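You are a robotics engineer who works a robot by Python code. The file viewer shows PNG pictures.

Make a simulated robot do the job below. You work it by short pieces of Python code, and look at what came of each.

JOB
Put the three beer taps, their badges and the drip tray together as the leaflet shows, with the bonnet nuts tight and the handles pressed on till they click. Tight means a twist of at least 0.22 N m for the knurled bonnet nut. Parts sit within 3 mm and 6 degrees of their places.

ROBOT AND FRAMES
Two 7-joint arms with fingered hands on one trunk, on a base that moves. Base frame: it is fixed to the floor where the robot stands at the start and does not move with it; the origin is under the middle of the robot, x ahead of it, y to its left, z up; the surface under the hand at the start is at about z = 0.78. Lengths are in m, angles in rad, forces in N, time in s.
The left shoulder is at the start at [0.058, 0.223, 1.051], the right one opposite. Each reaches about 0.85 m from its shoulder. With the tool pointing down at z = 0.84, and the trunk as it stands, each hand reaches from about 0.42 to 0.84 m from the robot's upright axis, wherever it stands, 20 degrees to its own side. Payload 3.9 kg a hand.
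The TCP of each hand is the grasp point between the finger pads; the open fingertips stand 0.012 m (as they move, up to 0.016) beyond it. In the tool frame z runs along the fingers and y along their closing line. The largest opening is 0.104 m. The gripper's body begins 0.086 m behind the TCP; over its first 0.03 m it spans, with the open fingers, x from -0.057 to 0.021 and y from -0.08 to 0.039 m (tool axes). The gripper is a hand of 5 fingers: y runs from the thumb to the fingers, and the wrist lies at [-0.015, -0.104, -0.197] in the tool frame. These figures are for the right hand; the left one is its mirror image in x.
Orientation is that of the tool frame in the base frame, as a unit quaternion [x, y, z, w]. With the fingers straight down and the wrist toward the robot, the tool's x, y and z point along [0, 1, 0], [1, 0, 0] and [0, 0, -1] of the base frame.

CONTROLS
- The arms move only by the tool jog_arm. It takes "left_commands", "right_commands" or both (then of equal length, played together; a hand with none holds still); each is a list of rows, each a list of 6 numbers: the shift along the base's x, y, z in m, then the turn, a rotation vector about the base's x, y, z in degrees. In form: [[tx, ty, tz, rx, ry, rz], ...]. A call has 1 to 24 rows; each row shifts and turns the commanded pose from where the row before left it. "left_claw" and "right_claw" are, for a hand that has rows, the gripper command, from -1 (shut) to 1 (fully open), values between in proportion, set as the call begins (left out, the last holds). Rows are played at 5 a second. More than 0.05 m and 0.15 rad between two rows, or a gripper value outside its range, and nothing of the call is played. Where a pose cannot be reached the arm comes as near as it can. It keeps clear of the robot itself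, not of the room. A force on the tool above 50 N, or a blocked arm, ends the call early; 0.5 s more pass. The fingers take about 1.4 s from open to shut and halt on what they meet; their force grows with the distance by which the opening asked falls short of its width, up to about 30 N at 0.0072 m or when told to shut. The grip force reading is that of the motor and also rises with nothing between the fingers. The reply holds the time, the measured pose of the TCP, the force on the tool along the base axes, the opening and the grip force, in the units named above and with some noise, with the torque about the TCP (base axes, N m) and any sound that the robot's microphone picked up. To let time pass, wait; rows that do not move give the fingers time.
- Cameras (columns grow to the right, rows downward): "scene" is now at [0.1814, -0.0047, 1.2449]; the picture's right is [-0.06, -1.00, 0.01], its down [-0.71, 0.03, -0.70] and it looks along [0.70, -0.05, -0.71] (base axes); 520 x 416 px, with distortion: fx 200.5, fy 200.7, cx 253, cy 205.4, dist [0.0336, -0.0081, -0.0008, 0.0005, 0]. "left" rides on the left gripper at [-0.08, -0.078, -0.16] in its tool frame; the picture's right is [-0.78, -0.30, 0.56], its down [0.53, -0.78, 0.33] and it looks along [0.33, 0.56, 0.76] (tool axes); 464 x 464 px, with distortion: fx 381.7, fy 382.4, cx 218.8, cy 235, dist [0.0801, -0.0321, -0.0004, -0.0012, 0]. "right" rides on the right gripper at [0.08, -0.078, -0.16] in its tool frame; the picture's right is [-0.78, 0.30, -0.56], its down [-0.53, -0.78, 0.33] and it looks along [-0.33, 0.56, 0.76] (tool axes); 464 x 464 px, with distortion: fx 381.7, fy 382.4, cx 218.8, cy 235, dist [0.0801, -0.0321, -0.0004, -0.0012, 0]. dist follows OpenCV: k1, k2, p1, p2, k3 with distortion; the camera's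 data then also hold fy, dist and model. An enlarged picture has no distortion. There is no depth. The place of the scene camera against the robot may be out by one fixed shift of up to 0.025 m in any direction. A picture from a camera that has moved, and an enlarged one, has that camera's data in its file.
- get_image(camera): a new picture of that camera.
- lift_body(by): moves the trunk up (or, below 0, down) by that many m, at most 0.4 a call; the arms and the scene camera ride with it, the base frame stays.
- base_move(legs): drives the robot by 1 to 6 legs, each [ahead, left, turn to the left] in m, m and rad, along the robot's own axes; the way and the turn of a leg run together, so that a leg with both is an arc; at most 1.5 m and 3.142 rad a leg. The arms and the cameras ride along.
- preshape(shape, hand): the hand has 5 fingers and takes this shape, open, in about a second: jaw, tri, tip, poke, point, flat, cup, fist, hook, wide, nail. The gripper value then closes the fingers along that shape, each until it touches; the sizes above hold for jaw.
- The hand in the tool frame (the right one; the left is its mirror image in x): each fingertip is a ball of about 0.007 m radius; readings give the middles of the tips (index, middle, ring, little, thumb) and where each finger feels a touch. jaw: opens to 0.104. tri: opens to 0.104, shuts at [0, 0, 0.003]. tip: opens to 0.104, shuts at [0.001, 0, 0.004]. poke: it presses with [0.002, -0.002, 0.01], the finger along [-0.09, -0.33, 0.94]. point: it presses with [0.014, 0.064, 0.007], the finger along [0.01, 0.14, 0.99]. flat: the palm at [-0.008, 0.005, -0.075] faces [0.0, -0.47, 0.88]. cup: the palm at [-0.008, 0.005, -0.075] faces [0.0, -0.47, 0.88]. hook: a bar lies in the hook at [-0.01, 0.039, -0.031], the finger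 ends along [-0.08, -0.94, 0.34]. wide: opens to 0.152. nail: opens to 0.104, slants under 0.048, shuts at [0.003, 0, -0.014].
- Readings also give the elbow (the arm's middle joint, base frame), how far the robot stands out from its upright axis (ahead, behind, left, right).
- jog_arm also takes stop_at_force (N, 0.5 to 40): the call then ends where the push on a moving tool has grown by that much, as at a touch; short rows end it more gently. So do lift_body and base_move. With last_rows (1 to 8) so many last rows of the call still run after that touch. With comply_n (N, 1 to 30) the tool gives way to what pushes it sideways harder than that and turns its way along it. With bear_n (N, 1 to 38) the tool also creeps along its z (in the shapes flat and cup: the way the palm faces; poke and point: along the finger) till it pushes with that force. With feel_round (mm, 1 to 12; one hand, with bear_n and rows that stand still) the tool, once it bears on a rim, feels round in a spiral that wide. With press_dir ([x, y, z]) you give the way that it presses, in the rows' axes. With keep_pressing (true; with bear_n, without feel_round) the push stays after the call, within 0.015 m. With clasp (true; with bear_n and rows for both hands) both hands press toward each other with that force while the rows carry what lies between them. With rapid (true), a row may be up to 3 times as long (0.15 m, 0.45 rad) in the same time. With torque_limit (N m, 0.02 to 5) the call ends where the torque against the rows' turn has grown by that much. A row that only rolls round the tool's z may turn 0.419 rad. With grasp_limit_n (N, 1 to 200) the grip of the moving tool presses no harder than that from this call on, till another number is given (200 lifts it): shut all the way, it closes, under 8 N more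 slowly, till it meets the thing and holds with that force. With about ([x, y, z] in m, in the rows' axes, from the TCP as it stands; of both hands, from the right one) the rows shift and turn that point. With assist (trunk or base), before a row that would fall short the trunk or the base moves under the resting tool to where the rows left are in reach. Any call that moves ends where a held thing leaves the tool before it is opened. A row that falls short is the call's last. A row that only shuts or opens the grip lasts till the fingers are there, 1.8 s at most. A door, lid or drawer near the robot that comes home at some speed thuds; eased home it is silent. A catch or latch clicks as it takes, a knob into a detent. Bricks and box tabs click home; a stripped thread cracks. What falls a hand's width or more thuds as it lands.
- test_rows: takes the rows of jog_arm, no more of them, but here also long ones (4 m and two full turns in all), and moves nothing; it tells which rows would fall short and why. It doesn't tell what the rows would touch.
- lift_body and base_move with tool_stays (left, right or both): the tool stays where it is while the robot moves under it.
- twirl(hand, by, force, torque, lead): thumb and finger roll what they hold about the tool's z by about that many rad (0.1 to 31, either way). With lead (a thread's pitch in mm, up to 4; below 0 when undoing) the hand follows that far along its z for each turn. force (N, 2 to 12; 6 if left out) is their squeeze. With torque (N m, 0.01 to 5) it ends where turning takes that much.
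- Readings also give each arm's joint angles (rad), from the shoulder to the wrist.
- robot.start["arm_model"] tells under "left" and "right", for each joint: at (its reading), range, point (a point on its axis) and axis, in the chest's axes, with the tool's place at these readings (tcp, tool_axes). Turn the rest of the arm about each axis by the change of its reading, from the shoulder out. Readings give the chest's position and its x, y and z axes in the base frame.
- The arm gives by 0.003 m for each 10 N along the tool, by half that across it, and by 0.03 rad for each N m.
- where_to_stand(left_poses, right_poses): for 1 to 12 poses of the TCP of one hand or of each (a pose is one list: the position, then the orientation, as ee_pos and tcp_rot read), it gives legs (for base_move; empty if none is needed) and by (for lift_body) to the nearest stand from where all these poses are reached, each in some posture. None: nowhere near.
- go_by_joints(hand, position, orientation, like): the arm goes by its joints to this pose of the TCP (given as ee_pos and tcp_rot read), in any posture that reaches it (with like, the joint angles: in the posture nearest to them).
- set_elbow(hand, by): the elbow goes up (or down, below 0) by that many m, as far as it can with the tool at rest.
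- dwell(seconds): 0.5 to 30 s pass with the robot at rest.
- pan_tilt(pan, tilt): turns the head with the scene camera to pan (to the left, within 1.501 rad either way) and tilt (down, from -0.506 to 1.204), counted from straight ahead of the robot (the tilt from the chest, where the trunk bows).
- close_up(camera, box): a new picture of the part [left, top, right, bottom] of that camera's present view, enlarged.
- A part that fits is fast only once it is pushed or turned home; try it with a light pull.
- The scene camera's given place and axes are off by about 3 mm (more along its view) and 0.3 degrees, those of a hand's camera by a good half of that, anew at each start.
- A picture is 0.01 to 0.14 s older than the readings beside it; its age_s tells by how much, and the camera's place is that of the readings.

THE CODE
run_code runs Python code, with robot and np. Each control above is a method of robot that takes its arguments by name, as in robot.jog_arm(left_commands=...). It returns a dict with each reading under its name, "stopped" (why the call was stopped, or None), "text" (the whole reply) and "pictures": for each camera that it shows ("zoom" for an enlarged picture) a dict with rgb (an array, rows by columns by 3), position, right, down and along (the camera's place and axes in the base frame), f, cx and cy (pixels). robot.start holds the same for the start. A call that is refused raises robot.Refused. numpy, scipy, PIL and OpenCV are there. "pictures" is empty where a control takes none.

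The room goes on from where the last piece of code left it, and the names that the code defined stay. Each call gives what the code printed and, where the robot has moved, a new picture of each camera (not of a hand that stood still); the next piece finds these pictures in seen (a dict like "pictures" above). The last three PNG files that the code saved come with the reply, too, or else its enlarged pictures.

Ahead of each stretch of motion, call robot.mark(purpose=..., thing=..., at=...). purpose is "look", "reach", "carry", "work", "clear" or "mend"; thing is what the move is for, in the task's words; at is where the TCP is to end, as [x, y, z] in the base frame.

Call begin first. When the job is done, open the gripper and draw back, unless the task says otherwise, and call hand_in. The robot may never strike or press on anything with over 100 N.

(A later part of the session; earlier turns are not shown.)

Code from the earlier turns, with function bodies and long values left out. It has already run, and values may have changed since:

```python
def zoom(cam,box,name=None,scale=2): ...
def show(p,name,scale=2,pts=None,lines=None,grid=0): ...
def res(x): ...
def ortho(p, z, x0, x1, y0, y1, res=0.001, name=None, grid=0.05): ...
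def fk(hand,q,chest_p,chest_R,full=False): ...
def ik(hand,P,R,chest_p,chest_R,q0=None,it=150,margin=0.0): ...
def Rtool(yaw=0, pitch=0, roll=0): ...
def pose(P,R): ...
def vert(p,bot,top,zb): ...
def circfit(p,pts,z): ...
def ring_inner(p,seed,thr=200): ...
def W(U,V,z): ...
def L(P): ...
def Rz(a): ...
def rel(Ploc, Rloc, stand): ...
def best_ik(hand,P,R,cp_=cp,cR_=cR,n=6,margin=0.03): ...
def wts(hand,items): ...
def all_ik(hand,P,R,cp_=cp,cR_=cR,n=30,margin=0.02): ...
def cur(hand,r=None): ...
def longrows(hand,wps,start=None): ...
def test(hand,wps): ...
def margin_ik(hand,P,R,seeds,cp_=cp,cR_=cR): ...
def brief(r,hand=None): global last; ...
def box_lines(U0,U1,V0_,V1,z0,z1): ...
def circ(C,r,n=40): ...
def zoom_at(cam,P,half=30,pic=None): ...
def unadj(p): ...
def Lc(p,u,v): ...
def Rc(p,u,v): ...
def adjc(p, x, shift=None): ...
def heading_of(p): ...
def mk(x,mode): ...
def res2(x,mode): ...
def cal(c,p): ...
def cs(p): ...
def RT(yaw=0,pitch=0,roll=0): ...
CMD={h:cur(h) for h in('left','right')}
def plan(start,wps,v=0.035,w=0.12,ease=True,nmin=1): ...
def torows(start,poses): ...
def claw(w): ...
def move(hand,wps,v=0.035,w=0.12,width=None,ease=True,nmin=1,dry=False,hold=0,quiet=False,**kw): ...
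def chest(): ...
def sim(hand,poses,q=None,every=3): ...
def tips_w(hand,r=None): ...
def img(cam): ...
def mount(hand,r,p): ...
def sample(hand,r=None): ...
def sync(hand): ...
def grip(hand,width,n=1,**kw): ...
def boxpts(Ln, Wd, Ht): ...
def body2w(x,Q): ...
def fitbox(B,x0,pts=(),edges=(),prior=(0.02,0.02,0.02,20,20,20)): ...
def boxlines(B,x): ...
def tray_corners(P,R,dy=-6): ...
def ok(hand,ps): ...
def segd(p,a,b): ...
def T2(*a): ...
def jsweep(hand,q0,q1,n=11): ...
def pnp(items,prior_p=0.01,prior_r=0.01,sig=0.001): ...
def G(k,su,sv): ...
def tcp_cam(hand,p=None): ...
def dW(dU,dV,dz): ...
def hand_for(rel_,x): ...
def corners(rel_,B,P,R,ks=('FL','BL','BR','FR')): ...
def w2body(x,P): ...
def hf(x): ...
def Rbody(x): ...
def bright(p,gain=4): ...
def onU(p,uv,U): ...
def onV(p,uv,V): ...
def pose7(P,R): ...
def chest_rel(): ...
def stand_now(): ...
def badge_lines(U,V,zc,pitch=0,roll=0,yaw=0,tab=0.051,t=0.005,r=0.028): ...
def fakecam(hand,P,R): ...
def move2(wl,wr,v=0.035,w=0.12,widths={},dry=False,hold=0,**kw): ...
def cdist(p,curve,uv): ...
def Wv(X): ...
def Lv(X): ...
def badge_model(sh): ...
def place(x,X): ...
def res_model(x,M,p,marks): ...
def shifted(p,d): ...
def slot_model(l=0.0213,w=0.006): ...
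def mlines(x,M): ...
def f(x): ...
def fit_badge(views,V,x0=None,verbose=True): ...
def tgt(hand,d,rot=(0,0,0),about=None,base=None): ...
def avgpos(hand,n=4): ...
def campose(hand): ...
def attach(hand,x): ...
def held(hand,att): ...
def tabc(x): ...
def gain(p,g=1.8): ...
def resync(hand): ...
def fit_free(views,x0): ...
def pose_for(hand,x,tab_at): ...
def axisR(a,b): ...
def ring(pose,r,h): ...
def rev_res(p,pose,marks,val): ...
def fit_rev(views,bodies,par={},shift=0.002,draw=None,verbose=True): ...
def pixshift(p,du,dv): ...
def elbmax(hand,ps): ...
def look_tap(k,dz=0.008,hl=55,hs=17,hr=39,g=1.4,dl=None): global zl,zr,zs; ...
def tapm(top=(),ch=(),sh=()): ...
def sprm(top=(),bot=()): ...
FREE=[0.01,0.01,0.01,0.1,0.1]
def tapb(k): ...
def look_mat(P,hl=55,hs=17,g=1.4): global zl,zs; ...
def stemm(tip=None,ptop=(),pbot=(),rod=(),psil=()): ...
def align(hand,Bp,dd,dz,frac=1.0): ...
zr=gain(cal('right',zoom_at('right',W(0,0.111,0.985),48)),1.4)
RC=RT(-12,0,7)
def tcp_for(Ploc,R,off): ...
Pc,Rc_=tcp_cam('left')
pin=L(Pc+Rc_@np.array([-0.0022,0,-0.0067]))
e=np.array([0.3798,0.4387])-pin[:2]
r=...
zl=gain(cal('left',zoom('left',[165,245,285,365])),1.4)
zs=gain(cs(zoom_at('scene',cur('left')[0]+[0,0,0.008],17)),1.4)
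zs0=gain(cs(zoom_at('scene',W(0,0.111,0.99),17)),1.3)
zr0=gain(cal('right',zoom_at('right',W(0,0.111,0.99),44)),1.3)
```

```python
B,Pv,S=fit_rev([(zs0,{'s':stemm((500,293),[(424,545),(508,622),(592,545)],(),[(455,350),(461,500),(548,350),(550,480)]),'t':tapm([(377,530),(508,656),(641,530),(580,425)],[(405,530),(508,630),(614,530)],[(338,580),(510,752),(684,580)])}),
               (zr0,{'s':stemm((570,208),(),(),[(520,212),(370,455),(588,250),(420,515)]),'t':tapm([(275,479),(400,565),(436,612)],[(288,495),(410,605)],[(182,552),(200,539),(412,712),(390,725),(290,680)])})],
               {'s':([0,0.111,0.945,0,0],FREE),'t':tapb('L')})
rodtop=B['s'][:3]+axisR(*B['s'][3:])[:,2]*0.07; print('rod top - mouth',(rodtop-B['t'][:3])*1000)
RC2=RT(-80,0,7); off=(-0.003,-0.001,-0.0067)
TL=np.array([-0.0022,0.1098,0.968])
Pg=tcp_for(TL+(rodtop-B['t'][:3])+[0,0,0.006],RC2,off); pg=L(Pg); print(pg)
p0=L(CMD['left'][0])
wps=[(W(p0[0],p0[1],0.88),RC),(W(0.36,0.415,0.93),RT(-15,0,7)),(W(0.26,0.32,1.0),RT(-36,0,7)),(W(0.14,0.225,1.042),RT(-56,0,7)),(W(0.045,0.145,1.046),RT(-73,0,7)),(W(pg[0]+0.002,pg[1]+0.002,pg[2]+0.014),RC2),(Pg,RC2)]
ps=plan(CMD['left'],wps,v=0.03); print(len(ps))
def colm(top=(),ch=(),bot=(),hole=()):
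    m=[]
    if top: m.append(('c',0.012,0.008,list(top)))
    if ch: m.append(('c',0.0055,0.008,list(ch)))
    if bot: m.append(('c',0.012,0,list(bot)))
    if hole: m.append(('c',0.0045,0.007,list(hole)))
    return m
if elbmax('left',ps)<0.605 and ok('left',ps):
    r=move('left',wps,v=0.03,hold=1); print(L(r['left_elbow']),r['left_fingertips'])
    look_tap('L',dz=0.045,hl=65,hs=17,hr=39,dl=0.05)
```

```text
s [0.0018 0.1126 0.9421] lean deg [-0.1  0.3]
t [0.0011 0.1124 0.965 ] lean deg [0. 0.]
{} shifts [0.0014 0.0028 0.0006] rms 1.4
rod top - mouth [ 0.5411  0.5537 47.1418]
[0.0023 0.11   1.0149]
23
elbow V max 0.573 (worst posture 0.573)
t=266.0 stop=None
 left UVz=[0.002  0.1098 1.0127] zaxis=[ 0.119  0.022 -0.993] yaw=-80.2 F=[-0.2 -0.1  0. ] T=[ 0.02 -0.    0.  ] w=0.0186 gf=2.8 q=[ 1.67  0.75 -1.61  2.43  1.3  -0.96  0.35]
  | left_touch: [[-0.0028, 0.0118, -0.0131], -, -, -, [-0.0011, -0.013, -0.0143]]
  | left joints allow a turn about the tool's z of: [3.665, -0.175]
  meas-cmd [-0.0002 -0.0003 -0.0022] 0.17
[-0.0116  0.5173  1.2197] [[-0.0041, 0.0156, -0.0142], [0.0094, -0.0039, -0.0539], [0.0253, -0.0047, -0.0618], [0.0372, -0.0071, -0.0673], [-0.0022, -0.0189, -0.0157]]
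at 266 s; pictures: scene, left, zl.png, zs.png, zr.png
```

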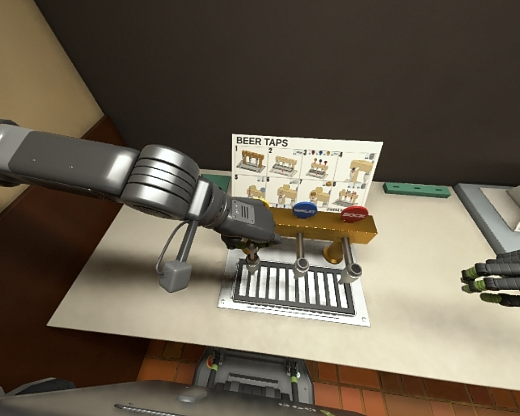

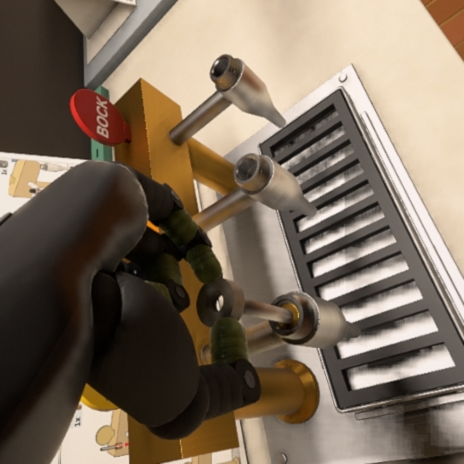

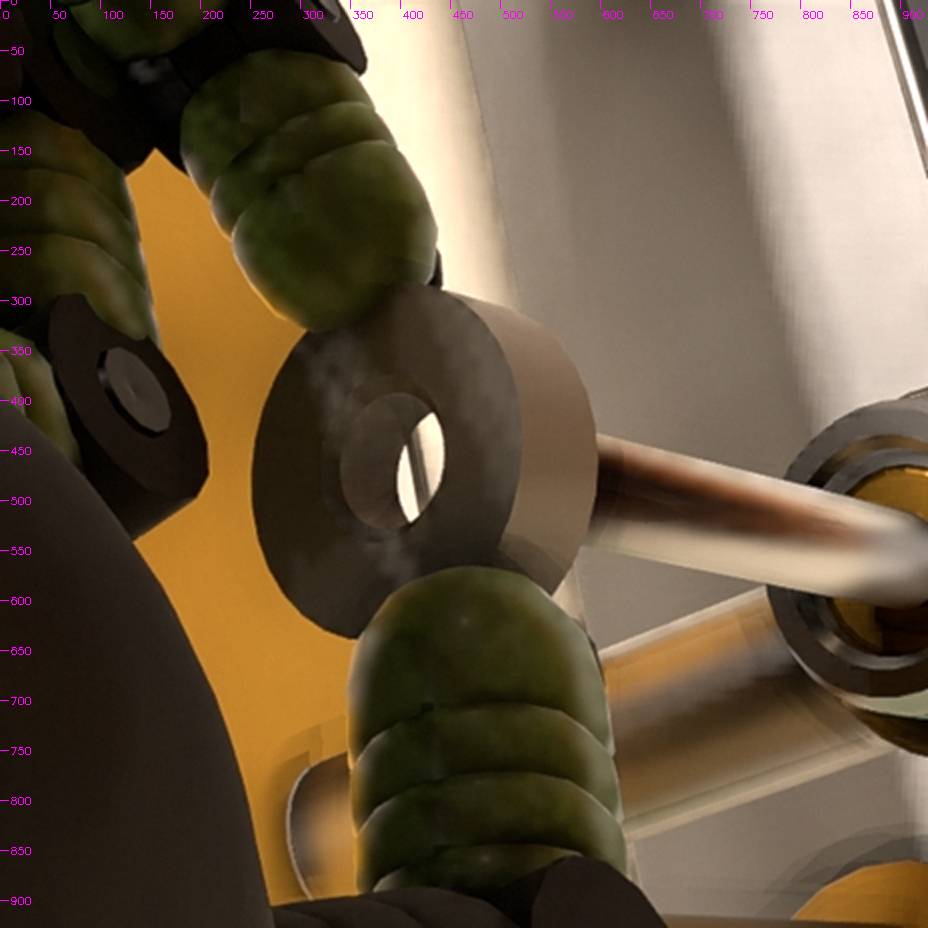

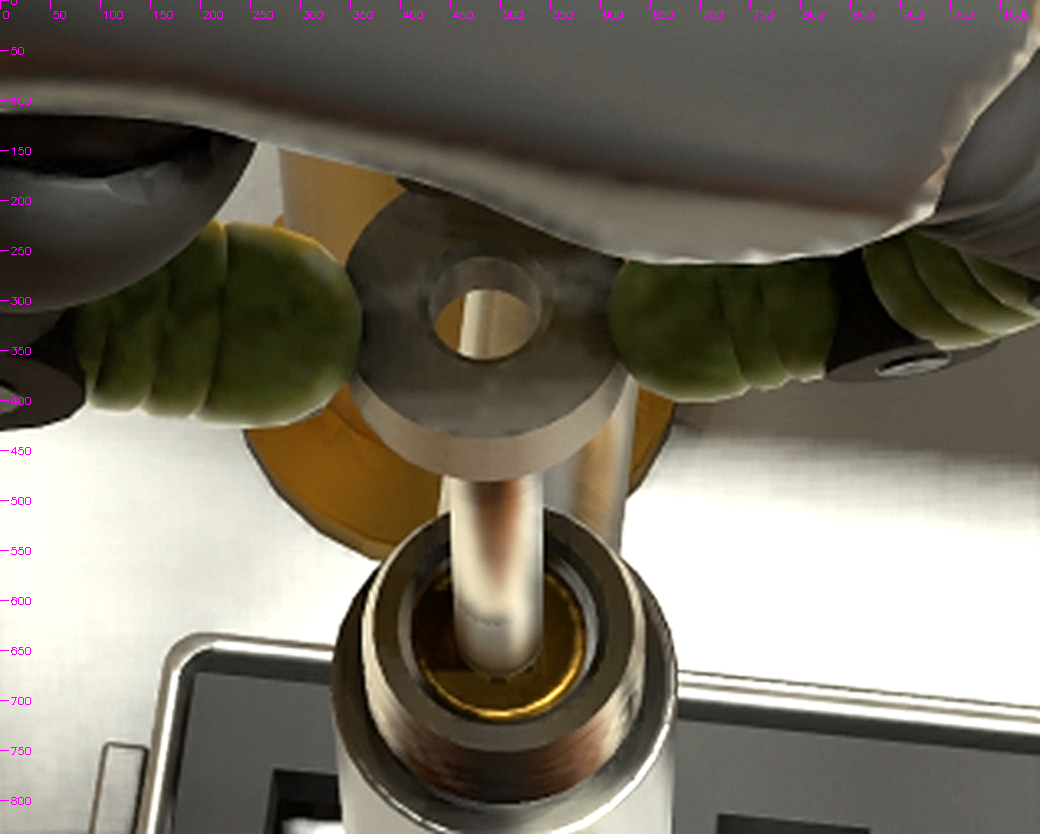

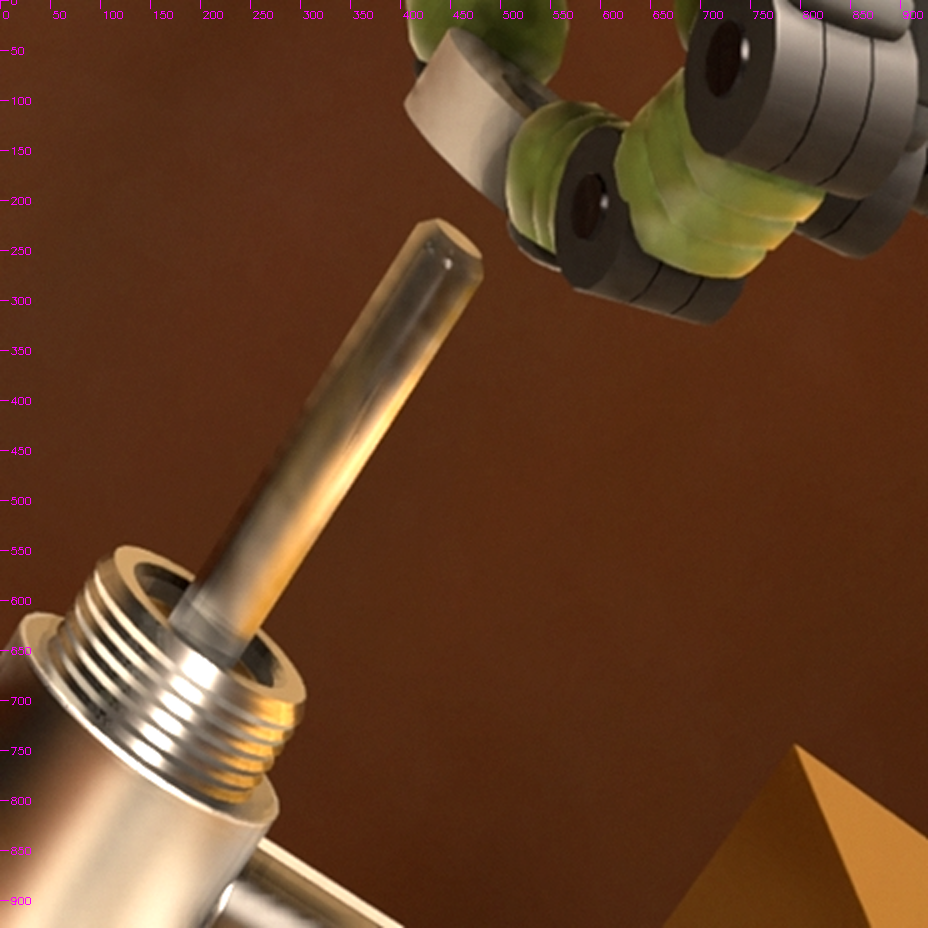

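```python
V_=[(zl,{'c':colm([(252,480),(268,395),(305,335),(420,284),(480,315),(521,440),(505,535),(355,638),(290,595)],(),[(598,460),(580,375),(530,312),(575,560)]),'s':stemm(rod=[(600,432),(850,497),(585,546),(830,596)]),'t':tapm([(768,590),(790,470),(850,410),(900,400),(820,678),(880,695)])}),
    (zs,{'c':colm([(346,280),(400,195),(380,392),(485,438),(580,400)],(),[(400,450),(485,481),(570,455),(625,385)],[(430,305),(485,256),(541,308),(485,362)]),'s':stemm(rod=[(450,490),(455,620),(542,490),(543,620)]),'t':tapm([(372,625),(505,750),(635,625),(570,522)],(),[(332,680),(678,680)])}),
    (zr,{'c':colm([(455,27),(500,55),(555,97)],(),[(404,103),(440,152),(500,205)]),'s':stemm((459,239),rod=[(405,243),(215,550),(475,290),(275,600)]),'t':tapm([(125,546),(306,695)],(),[(20,630),(40,612),(278,805),(255,825)])})]
B,Pv,S=fit_rev(V_,{'c':([0,0.11,1.02,0,0],FREE),'s':([0,0.111,0.945,0,0],[.01,.01,.01,.02,.02]),'t':tapb('L')},draw=[0,2])
rodtop=B['s'][:3]+axisR(*B['s'][3:])[:,2]*0.07; d=B['c'][:3]-rodtop; print('offset mm',d*1000)
```

```text
c [0.0004 0.1099 1.0183] lean deg [0.9 1.6]
s [-0.0003  0.1096  0.9416] lean deg [-0.4 -0.1]
t [-0.0011  0.1091  0.9646] lean deg [ 0. -0.]
{} shifts [-0.0035 -0.0036  0.0027  0.0001  0.0005  0.001 ] rms 2.17
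offset mm [1.1484 0.3169 6.7543]
at 266 s; pictures: f0.png, f2.png
```

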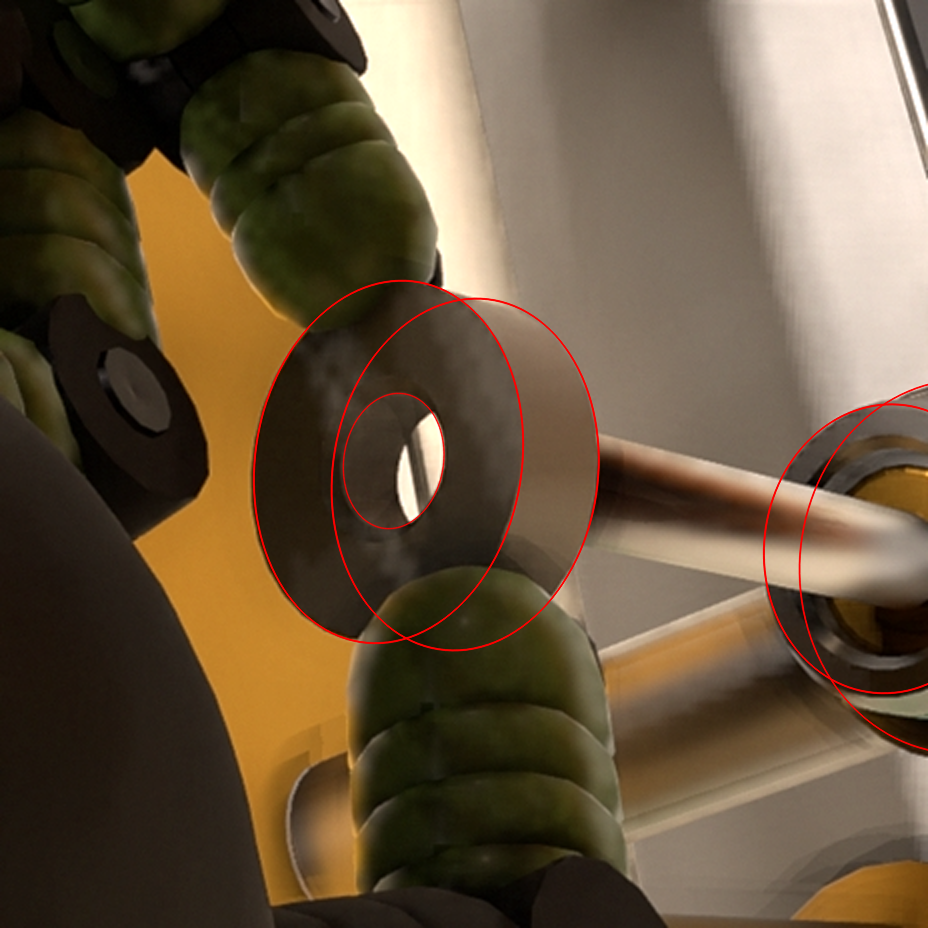

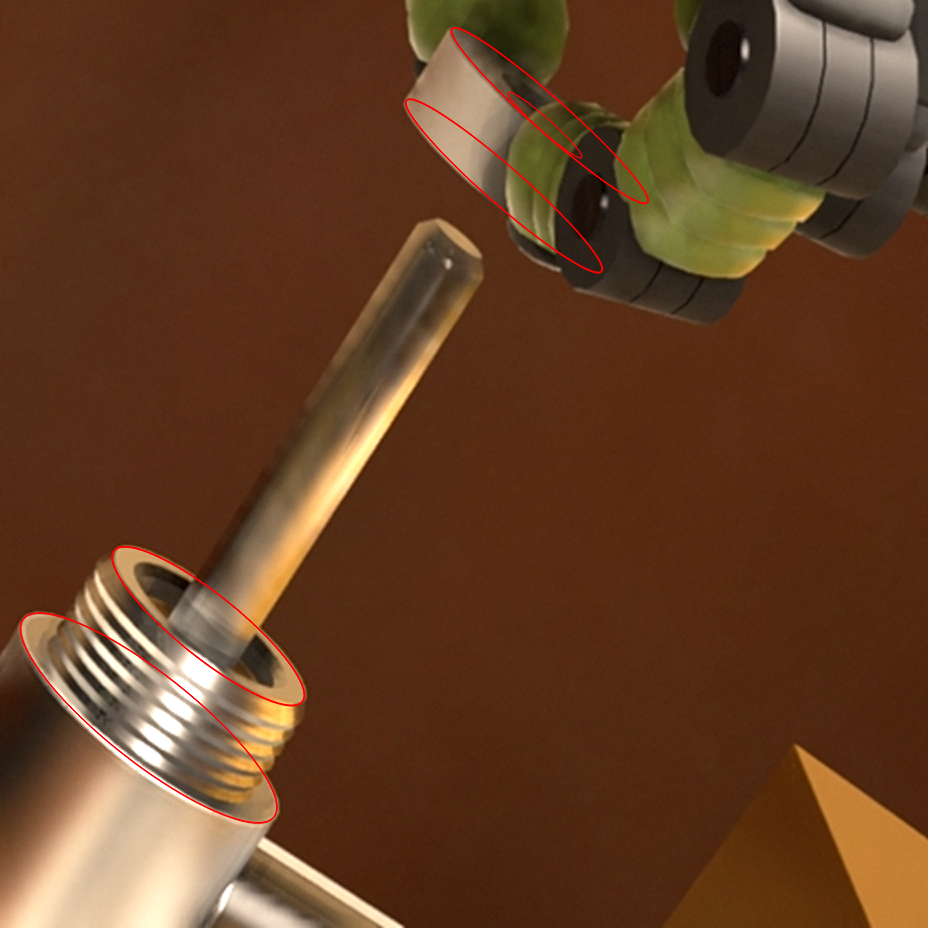

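```python
z0_=avgpos('left',1)
p1=align('left',B['c'],d,-0.004,frac=0.7); p2=(p1[0]+[0,0,-0.027],p1[1])
r=move('left',[p1],v=0.003,w=0.02,ease=False,quiet=True)
r=move('left',[p2],v=0.004,stop_at_force=2.5)
print((avgpos('left',1)-z0_)*1000)
look_tap('L',dz=0.03,hl=65,hs=17,hr=44,dl=0.028)
```

```text
t=269.0 stop=None
 left UVz=[0.0029 0.1102 0.9813] zaxis=[ 0.135  0.042 -0.99 ] yaw=-80.2 F=[ 0.6 -1.4  0.1] T=[-0.05 -0.01 -0.02] w=0.0186 gf=2.7 q=[ 1.61  0.72 -1.67  2.43  1.16 -0.96  0.39]
  | left_touch: [[-0.0019, 0.0122, -0.0131], -, -, -, [-0.0011, -0.013, -0.0142]]
  | left joints allow a turn about the tool's z of: [3.665, -0.175]
  meas-cmd [ 0.0017  0.0004 -0.0026] 0.32
[ -0.107   -1.0566 -31.3749]
at 269 s; pictures: scene, left, zl.png, zs.png, zr.png
```

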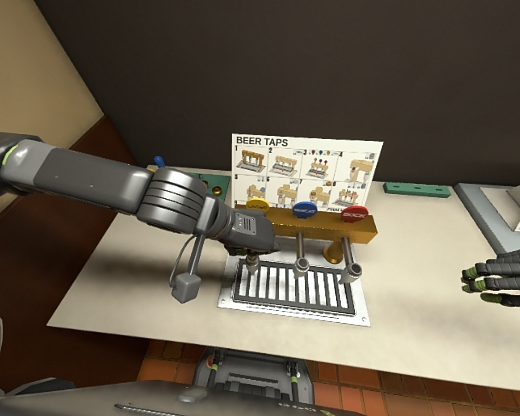

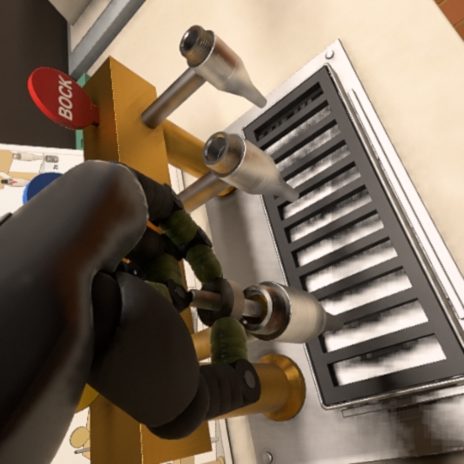

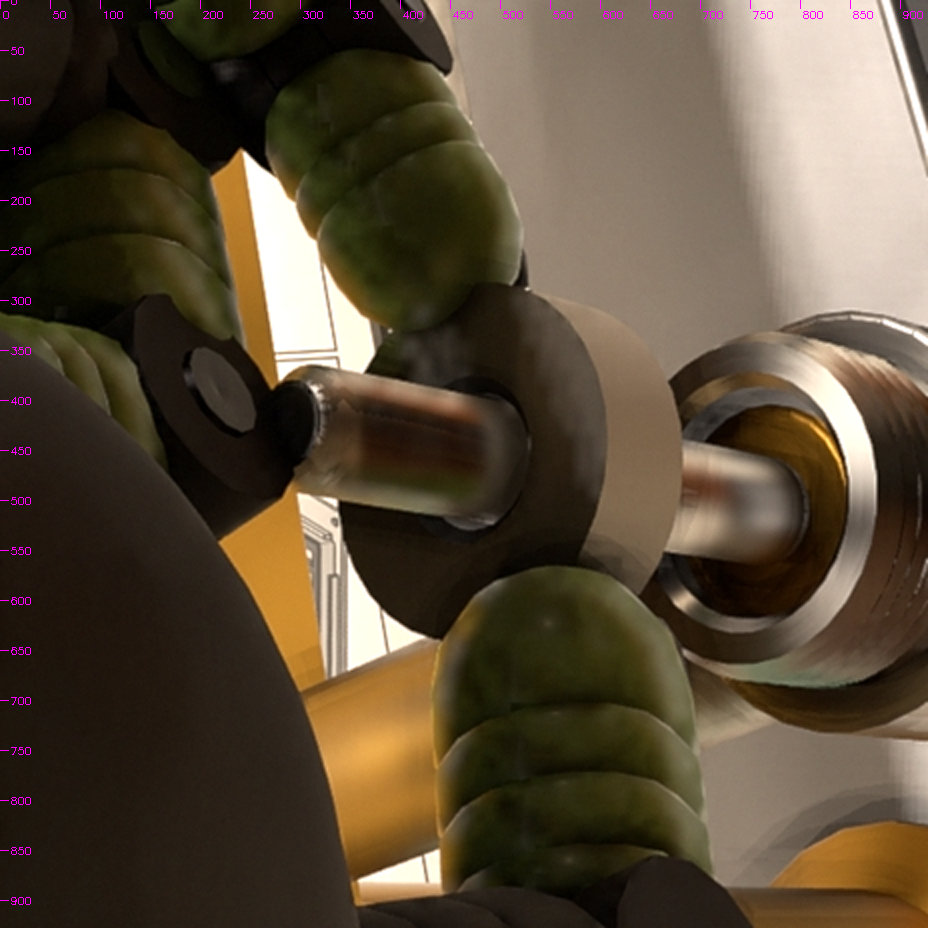

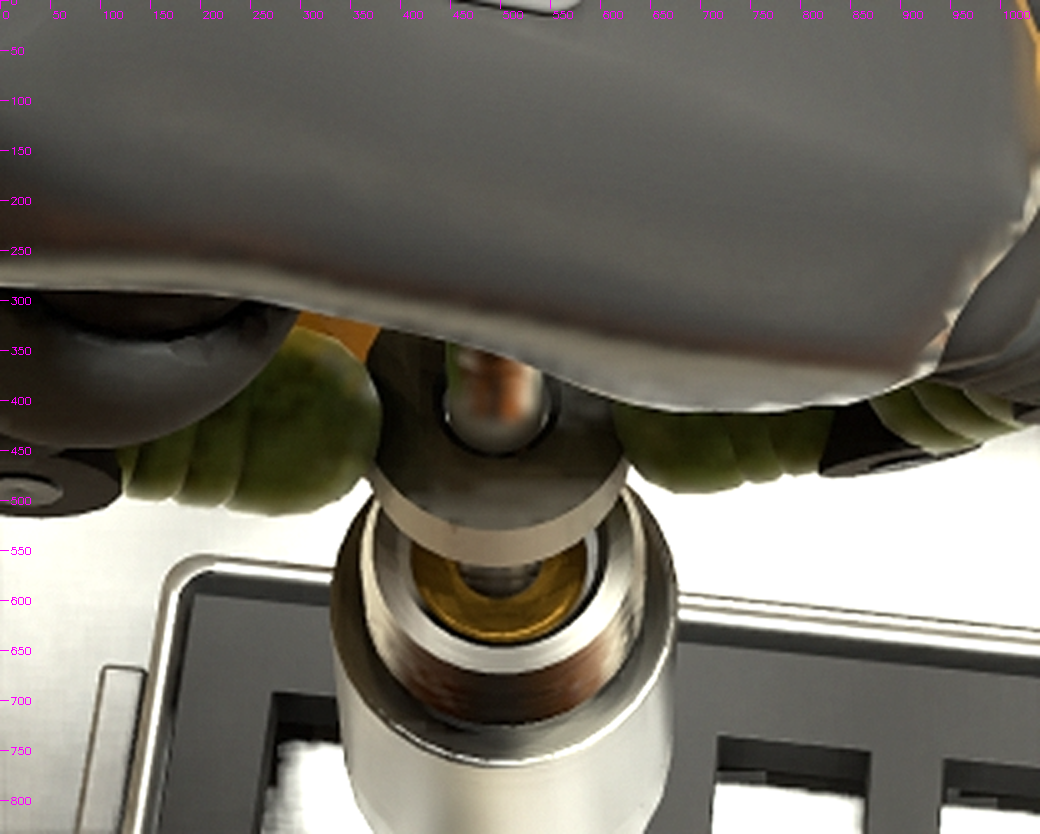

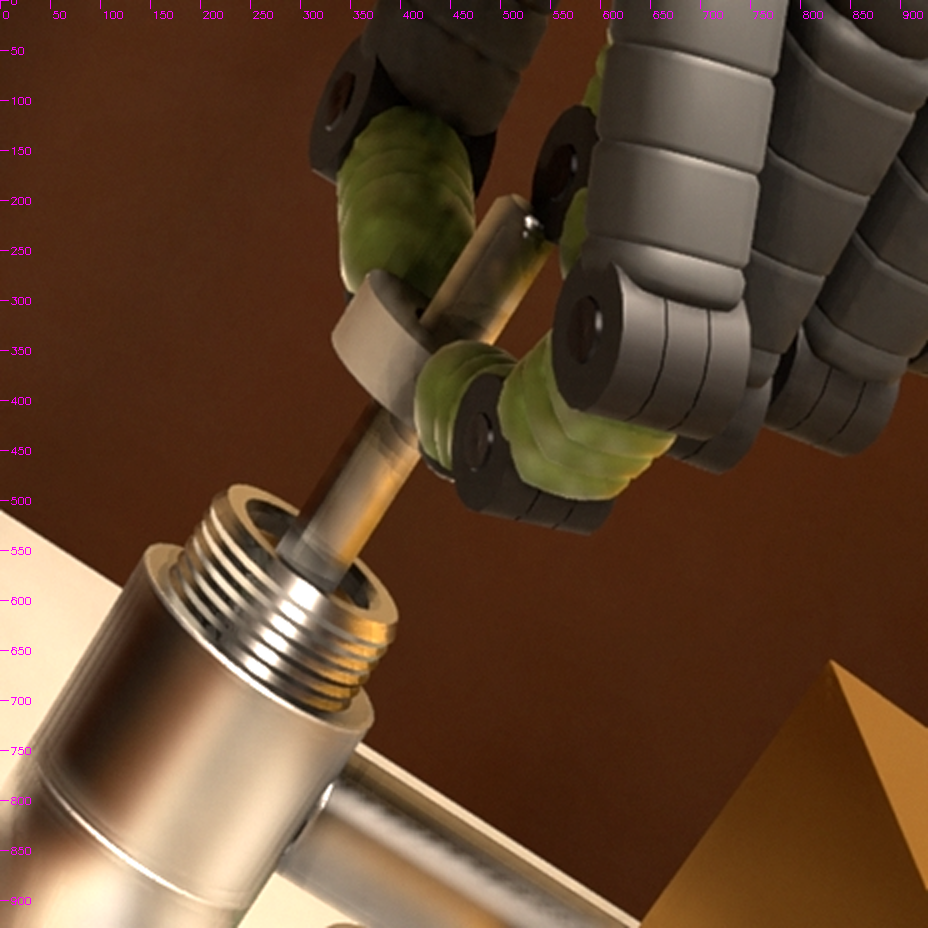

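```python
robot.mark(purpose='clear',thing='collar',at=W(0.002,0.11,1.03).tolist())
r=brief(robot.jog_arm(left_commands=[[0,0,z,0,0,0] for z in (0.002,0.004,0.006,0.010,0.014,0.012)],left_claw=claw(0.040)),'left'); resync('left')
zs0=gain(cs(zoom_at('scene',W(0,0.111,0.98),17)),1.3); show(zs0,'zs0.png',2,grid=50)
zr0=gain(cal('right',zoom_at('right',W(0,0.111,0.985),44)),1.3); show(zr0,'zr0.png',2,grid=50)
zn=gain(cs(zoom_at('scene',W(0.30,0.32,0.80),22)),1.4); show(zn,'zn.png',2,grid=50)
```

```text
t=270.7 stop=None
 left UVz=[0.0008 0.1092 1.0298] zaxis=[ 0.135  0.042 -0.99 ] yaw=-80.2 F=[-0.4 -0.5 -0.8] T=[ 0.03 -0.02  0.  ] w=0.0401 gf=0.1 q=[ 1.74  0.72 -1.58  2.43  1.36 -0.99  0.36]
  | left joints allow a turn about the tool's z of: [3.665, -0.175]
at 271 s; pictures: scene, left, zs0.png, zr0.png, zn.png
```

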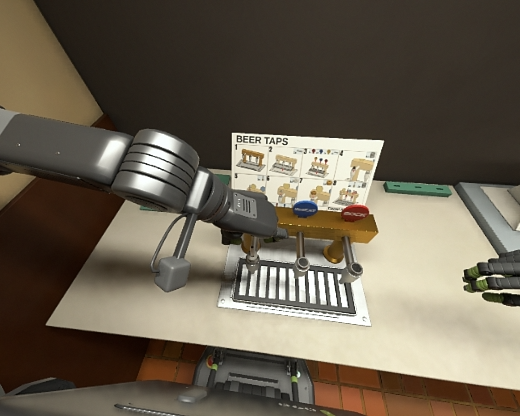

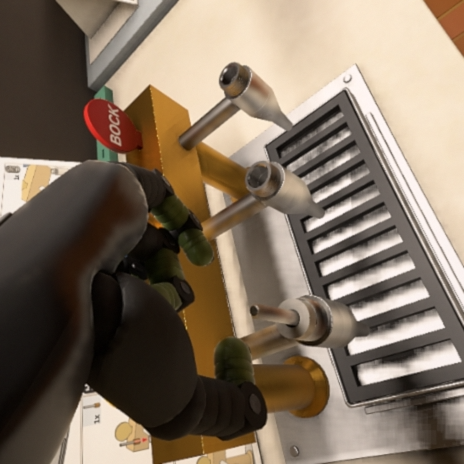

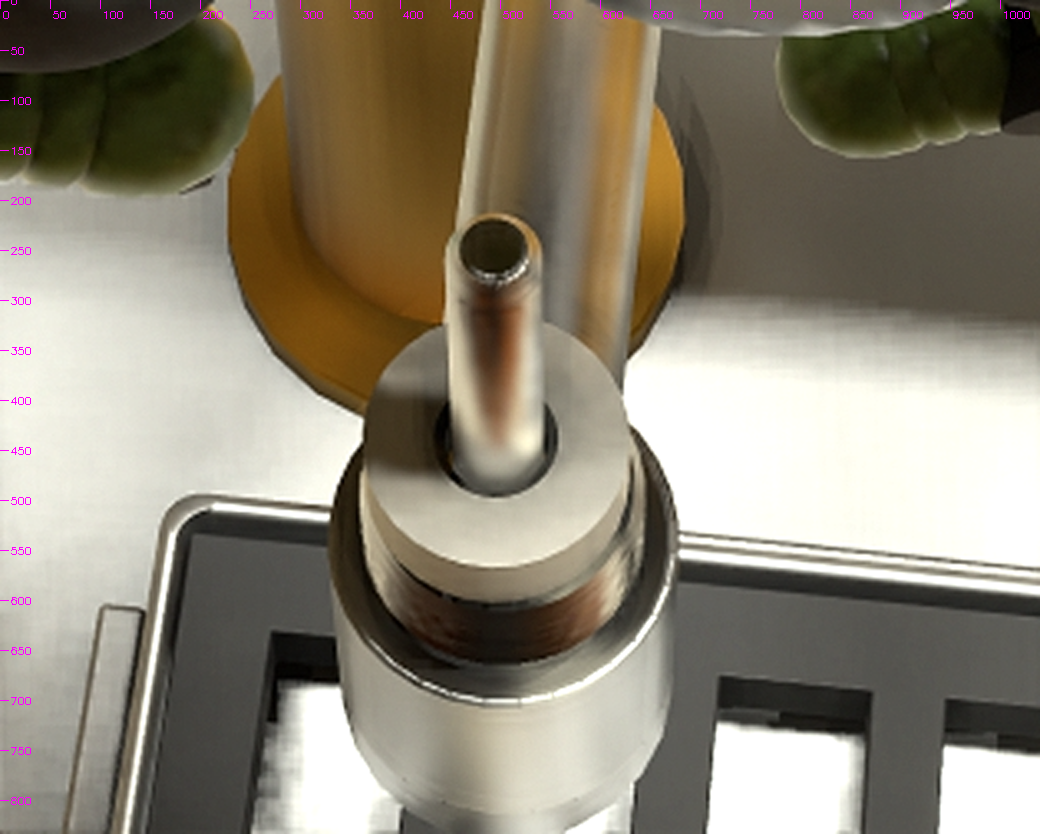

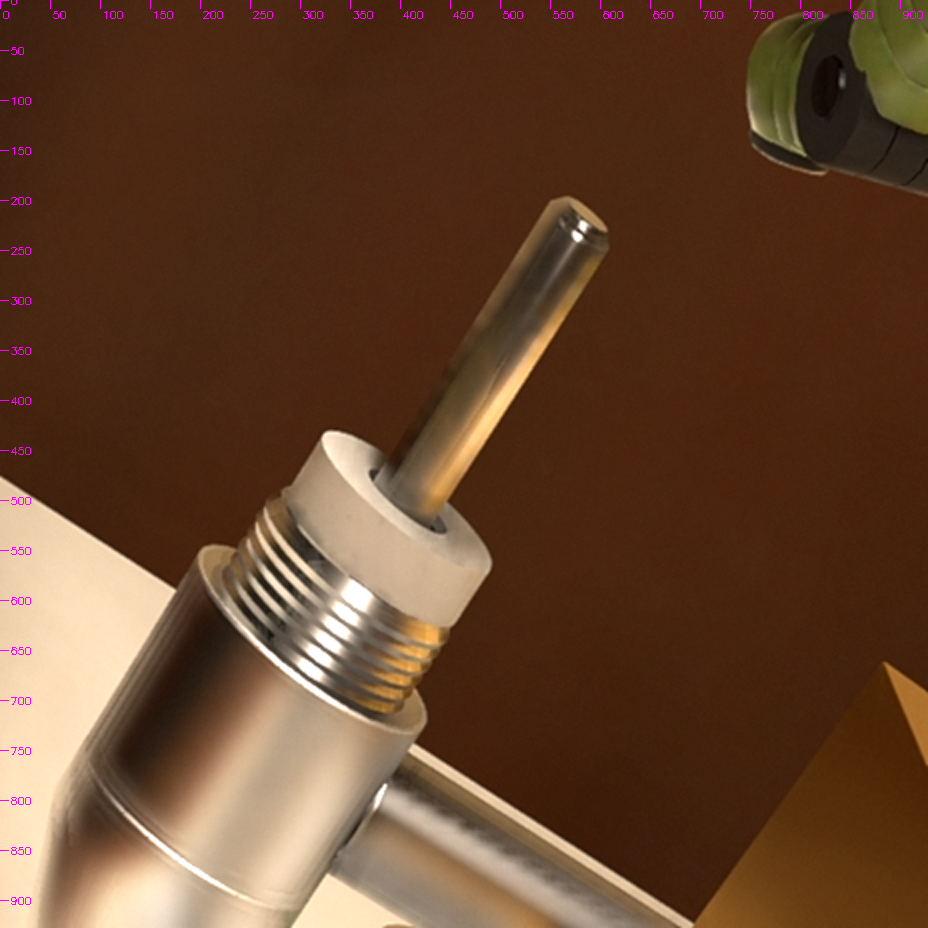

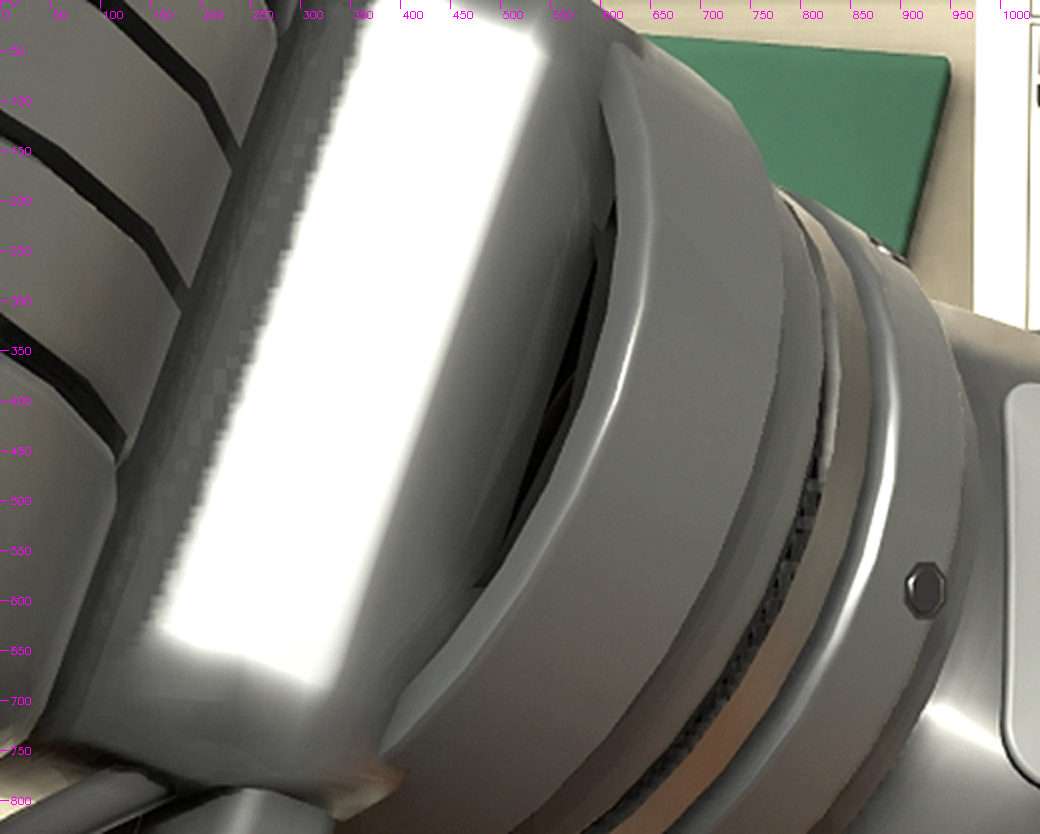

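```python
r=brief(robot.preshape(shape='tip',hand='left'),'left'); resync('left')
RN=RT(-20,0,-5); N1=np.array([0.3455,0.347,0.8125])
Ph=tcp_for(N1+[0,0,0.02],RN,(0,-0.0007,0.004)); ph=L(Ph)
wps=[(W(0.04,0.14,1.05),RT(-72,0,4)),(W(0.14,0.225,1.04),RT(-55,0,1)),(W(0.26,0.30,0.965),RT(-34,0,-3)),(W(ph[0]-0.008,ph[1]-0.005,0.885),RN),(Ph,RN)]
ps=plan(CMD['left'],wps,v=0.038); print(len(ps))
if elbmax('left',ps)<0.605 and ok('left',ps):
    robot.mark(purpose='reach',thing='bonnet nut',at=W(0.3455,0.347,0.8115).tolist())
    r=move('left',wps,v=0.038,hold=1,width=0.052); print(L(r['left_elbow']),r['left_fingertips'])
    look_mat((0.3455,0.347,0.822),hl=90,hs=17)
```

```text
t=271.6 stop=None
 left UVz=[0.0013 0.1087 1.0296] zaxis=[ 0.135  0.042 -0.99 ] yaw=-80.2 F=[0.4 0.2 0.1] T=[-0.02  0.01  0.03] w=0.0933 gf=0.1 q=[ 1.75  0.72 -1.58  2.43  1.36 -0.99  0.37]
16
elbow V max 0.572 (worst posture 0.572)
t=275.9 stop=None
 left UVz=[0.3467 0.3483 0.8349] zaxis=[-0.033 -0.081 -0.996] yaw=-20.2 F=[-0.9  0.9  0.3] T=[0.02 0.02 0.02] w=0.0525 gf=0.1 q=[ 1.31  0.71 -1.62  1.08  1.57 -0.61  0.02]
  | left joints allow a turn about the tool's z of: [0.698, 0.0]
  meas-cmd [ 0.0004  0.0012 -0.0016] 0.3
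[-0.0131  0.5063  1.1245] [[0.0008, 0.0333, 0.0042], [0.0083, -0.0043, -0.0473], [0.0246, -0.0077, -0.0547], [0.0363, -0.008, -0.0609], [-0.0001, -0.0339, 0.003]]
at 276 s; pictures: scene, left, zl.png, zs.png
```

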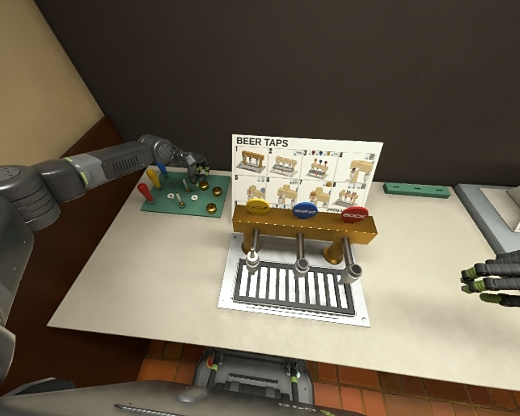

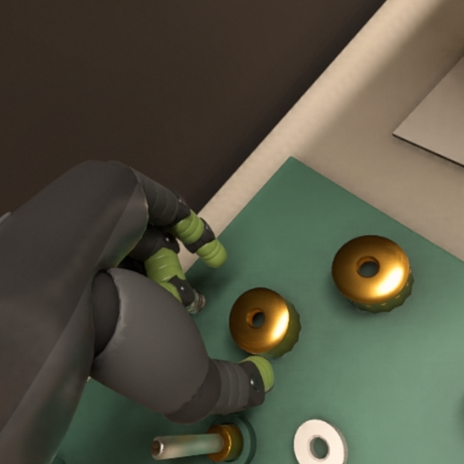

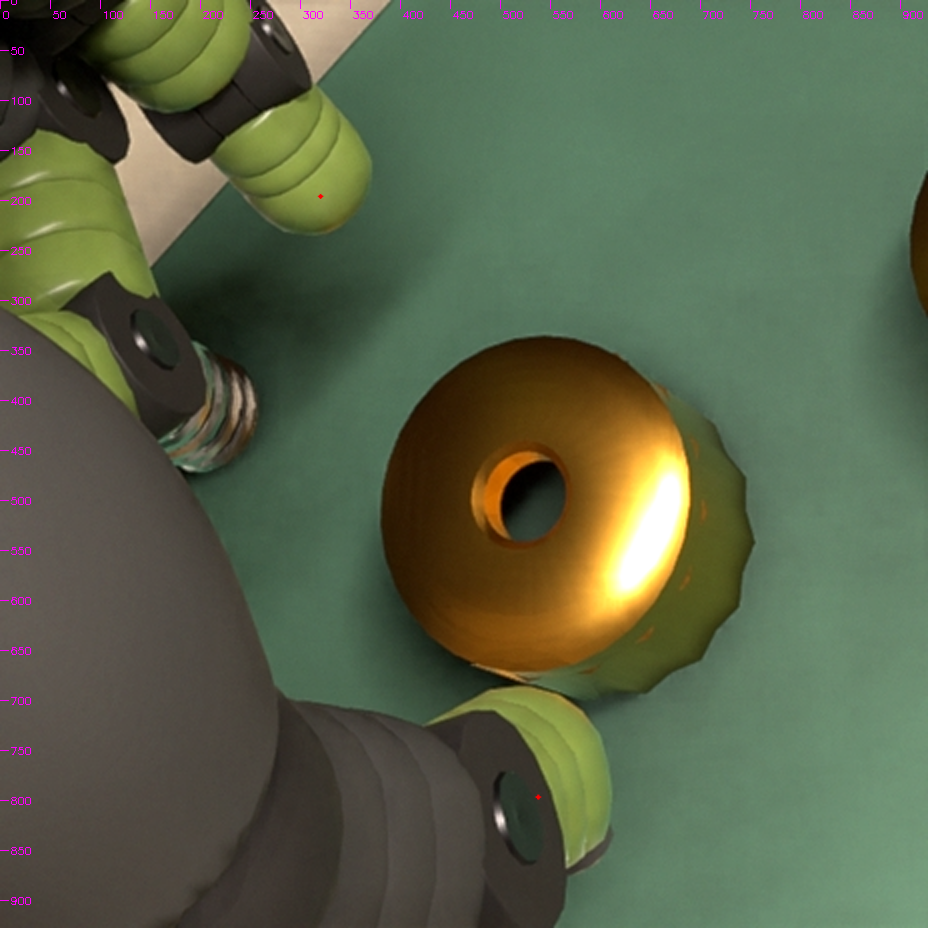

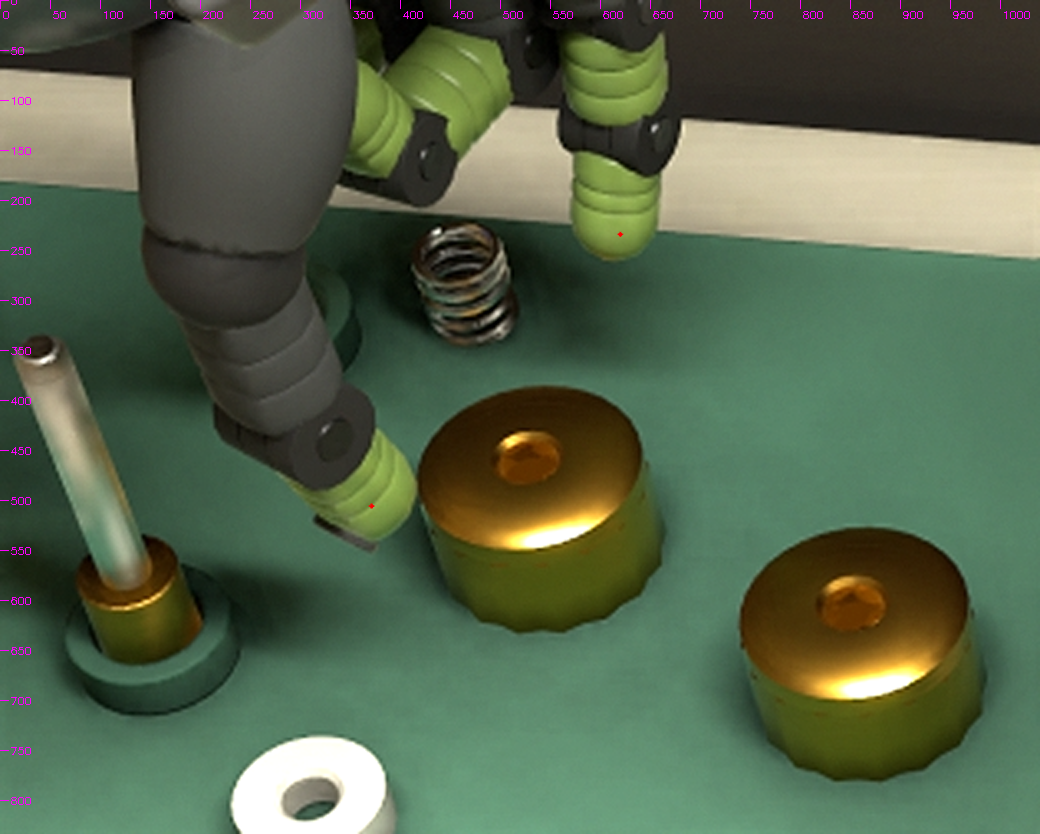

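```python
B,Pv,S=fit_rev([(pixshift(zl,4,-5),{'n':[('c','rt','ht',[(381,515),(410,410),(480,350),(545,336),(620,355),(672,415),(690,495),(665,590),(600,650),(530,670),(450,645),(400,590)]),('c','rh','hh',[(471,498),(525,440),(573,490),(520,549)]),('c','rk',0,[(754,542),(746,478),(714,422),(739,607),(700,660),(646,692)])]}),
                (pixshift(zs,-3,-5),{'n':[('c','rt','ht',[(418,482),(450,422),(545,386),(615,405),(642,455),(600,522),(510,550),(445,528)]),('c','rh','hh',[(495,460),(530,430),(561,455),(526,484)]),('c','rk',0,[(665,535),(655,575),(625,606),(585,627),(540,632),(497,626)])]})],
               {'n':([0.345,0.346,0.789,0,0],[.01,.01,0.001,1e-4,1e-4])},{'rt':(.018,.01),'ht':(.021,.01),'rh':(.0055,.01),'hh':(.023,.01),'rk':(.019,.01)},shift=0.001,draw=[0])
NUT=dict(Pv); Pc,Rc_=tcp_cam('left'); pin=L(Pc+Rc_@np.array([-0.0005,-0.0008,0.004])); print(pin,L(CMD['left'][0]),L(Pc))
```

```text
n [0.3442 0.346  0.7927] lean deg [-0. -0.]
{'rt': 0.0177, 'ht': 0.0198, 'rh': 0.0057, 'hh': 0.022, 'rk': 0.0181} shifts [ 0.0006 -0.0004  0.0019] rms 1.33
[0.3465 0.3483 0.8342] [0.3463 0.3471 0.8365] [0.3475 0.3489 0.8381]
at 276 s; pictures: f0.png
```

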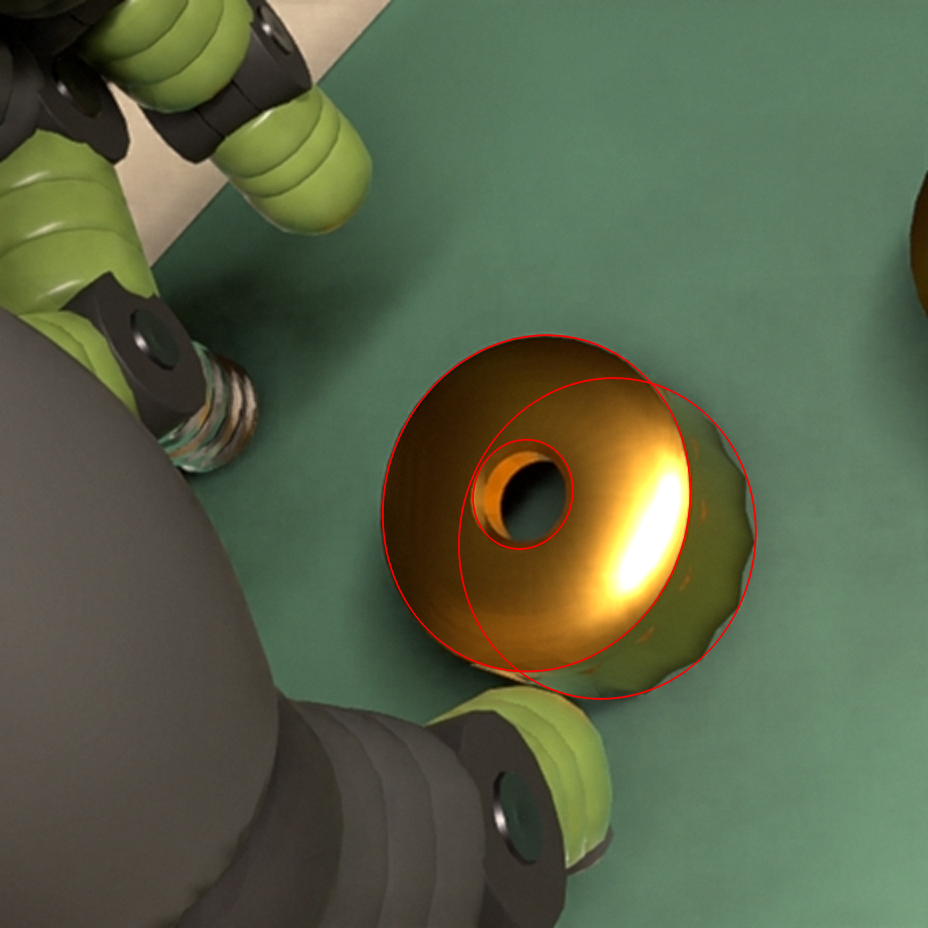

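```python
r=move('left',[tgt('left',(-0.0012,-0.0015,-0.029))],v=0.007,stop_at_force=3)
if not r['stopped']:
    r=grip('left',0.0,n=6,grasp_limit_n=6); print(r['left_fingertips'])
    if r['left_gripper_force']>4 and r['left_gripper_width']>0.025:
        robot.mark(purpose='carry',thing='bonnet nut',at=W(0,0.11,0.986).tolist())
        r=move('left',[tgt('left',(0,0,0.03))],v=0.008); print(r['left_fingertips'])
look_mat(L(cur('left')[0])-[0,0,0.006],hl=80,hs=17)
```

```text
t=277.8 stop=None
 left UVz=[0.3447 0.3462 0.8082] zaxis=[-0.033 -0.081 -0.996] yaw=-20.2 F=[-0.1 -0.6  0.2] T=[0.   0.01 0.  ] w=0.0525 gf=0.1 q=[ 1.28  0.68 -1.65  1.04  1.59 -0.56 -0.01]
  | left joints allow a turn about the tool's z of: [0.0, 0.0]
  meas-cmd [-0.0004  0.0006  0.0007] 0.3
t=280.0 stop=None
 left UVz=[0.3447 0.3464 0.8082] zaxis=[-0.033 -0.081 -0.996] yaw=-20.2 F=[ 0.5  0.9 -0.5] T=[-0.01 -0.02  0.  ] w=0.0296 gf=6.1 q=[ 1.27  0.68 -1.65  1.04  1.59 -0.56 -0.01]
  | left_mean force: [-0.08, 0.04, 0.28]
  | left_touch: [[0.0003, 0.0167, 0.004], -, -, -, [0.0002, -0.0179, 0.0031]]
  | right_mean force: [0.04, -0.06, -0.03]
  | left joints allow a turn about the tool's z of: [0.0, 0.0]
[[-0.0003, 0.0224, 0.0041], [0.0075, -0.0037, -0.0569], [0.0244, -0.0059, -0.0636], [0.0367, -0.0055, -0.0693], [-0.0002, -0.0239, 0.0034]]
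t=281.5 stop=None
 left UVz=[0.3468 0.3455 0.8378] zaxis=[-0.033 -0.081 -0.996] yaw=-20.2 F=[ 0.  -0.5 -1.3] T=[0.   0.02 0.03] w=0.0295 gf=5.9 q=[ 1.33  0.72 -1.65  1.1   1.56 -0.61  0.04]
  | left_touch: [[0.0, 0.0164, 0.0032], -, -, -, [-0.0002, -0.0179, 0.0033]]
  | left joints allow a turn about the tool's z of: [0.698, 0.0]
  meas-cmd [ 0.0017 -0.0001  0.0003] 0.3
[[-0.0003, 0.0224, 0.0041], [0.0083, -0.0032, -0.0587], [0.0254, -0.0059, -0.0653], [0.0368, -0.005, -0.0702], [-0.0002, -0.0239, 0.0034]]
at 281 s; pictures: scene, left, zl.png, zs.png
```

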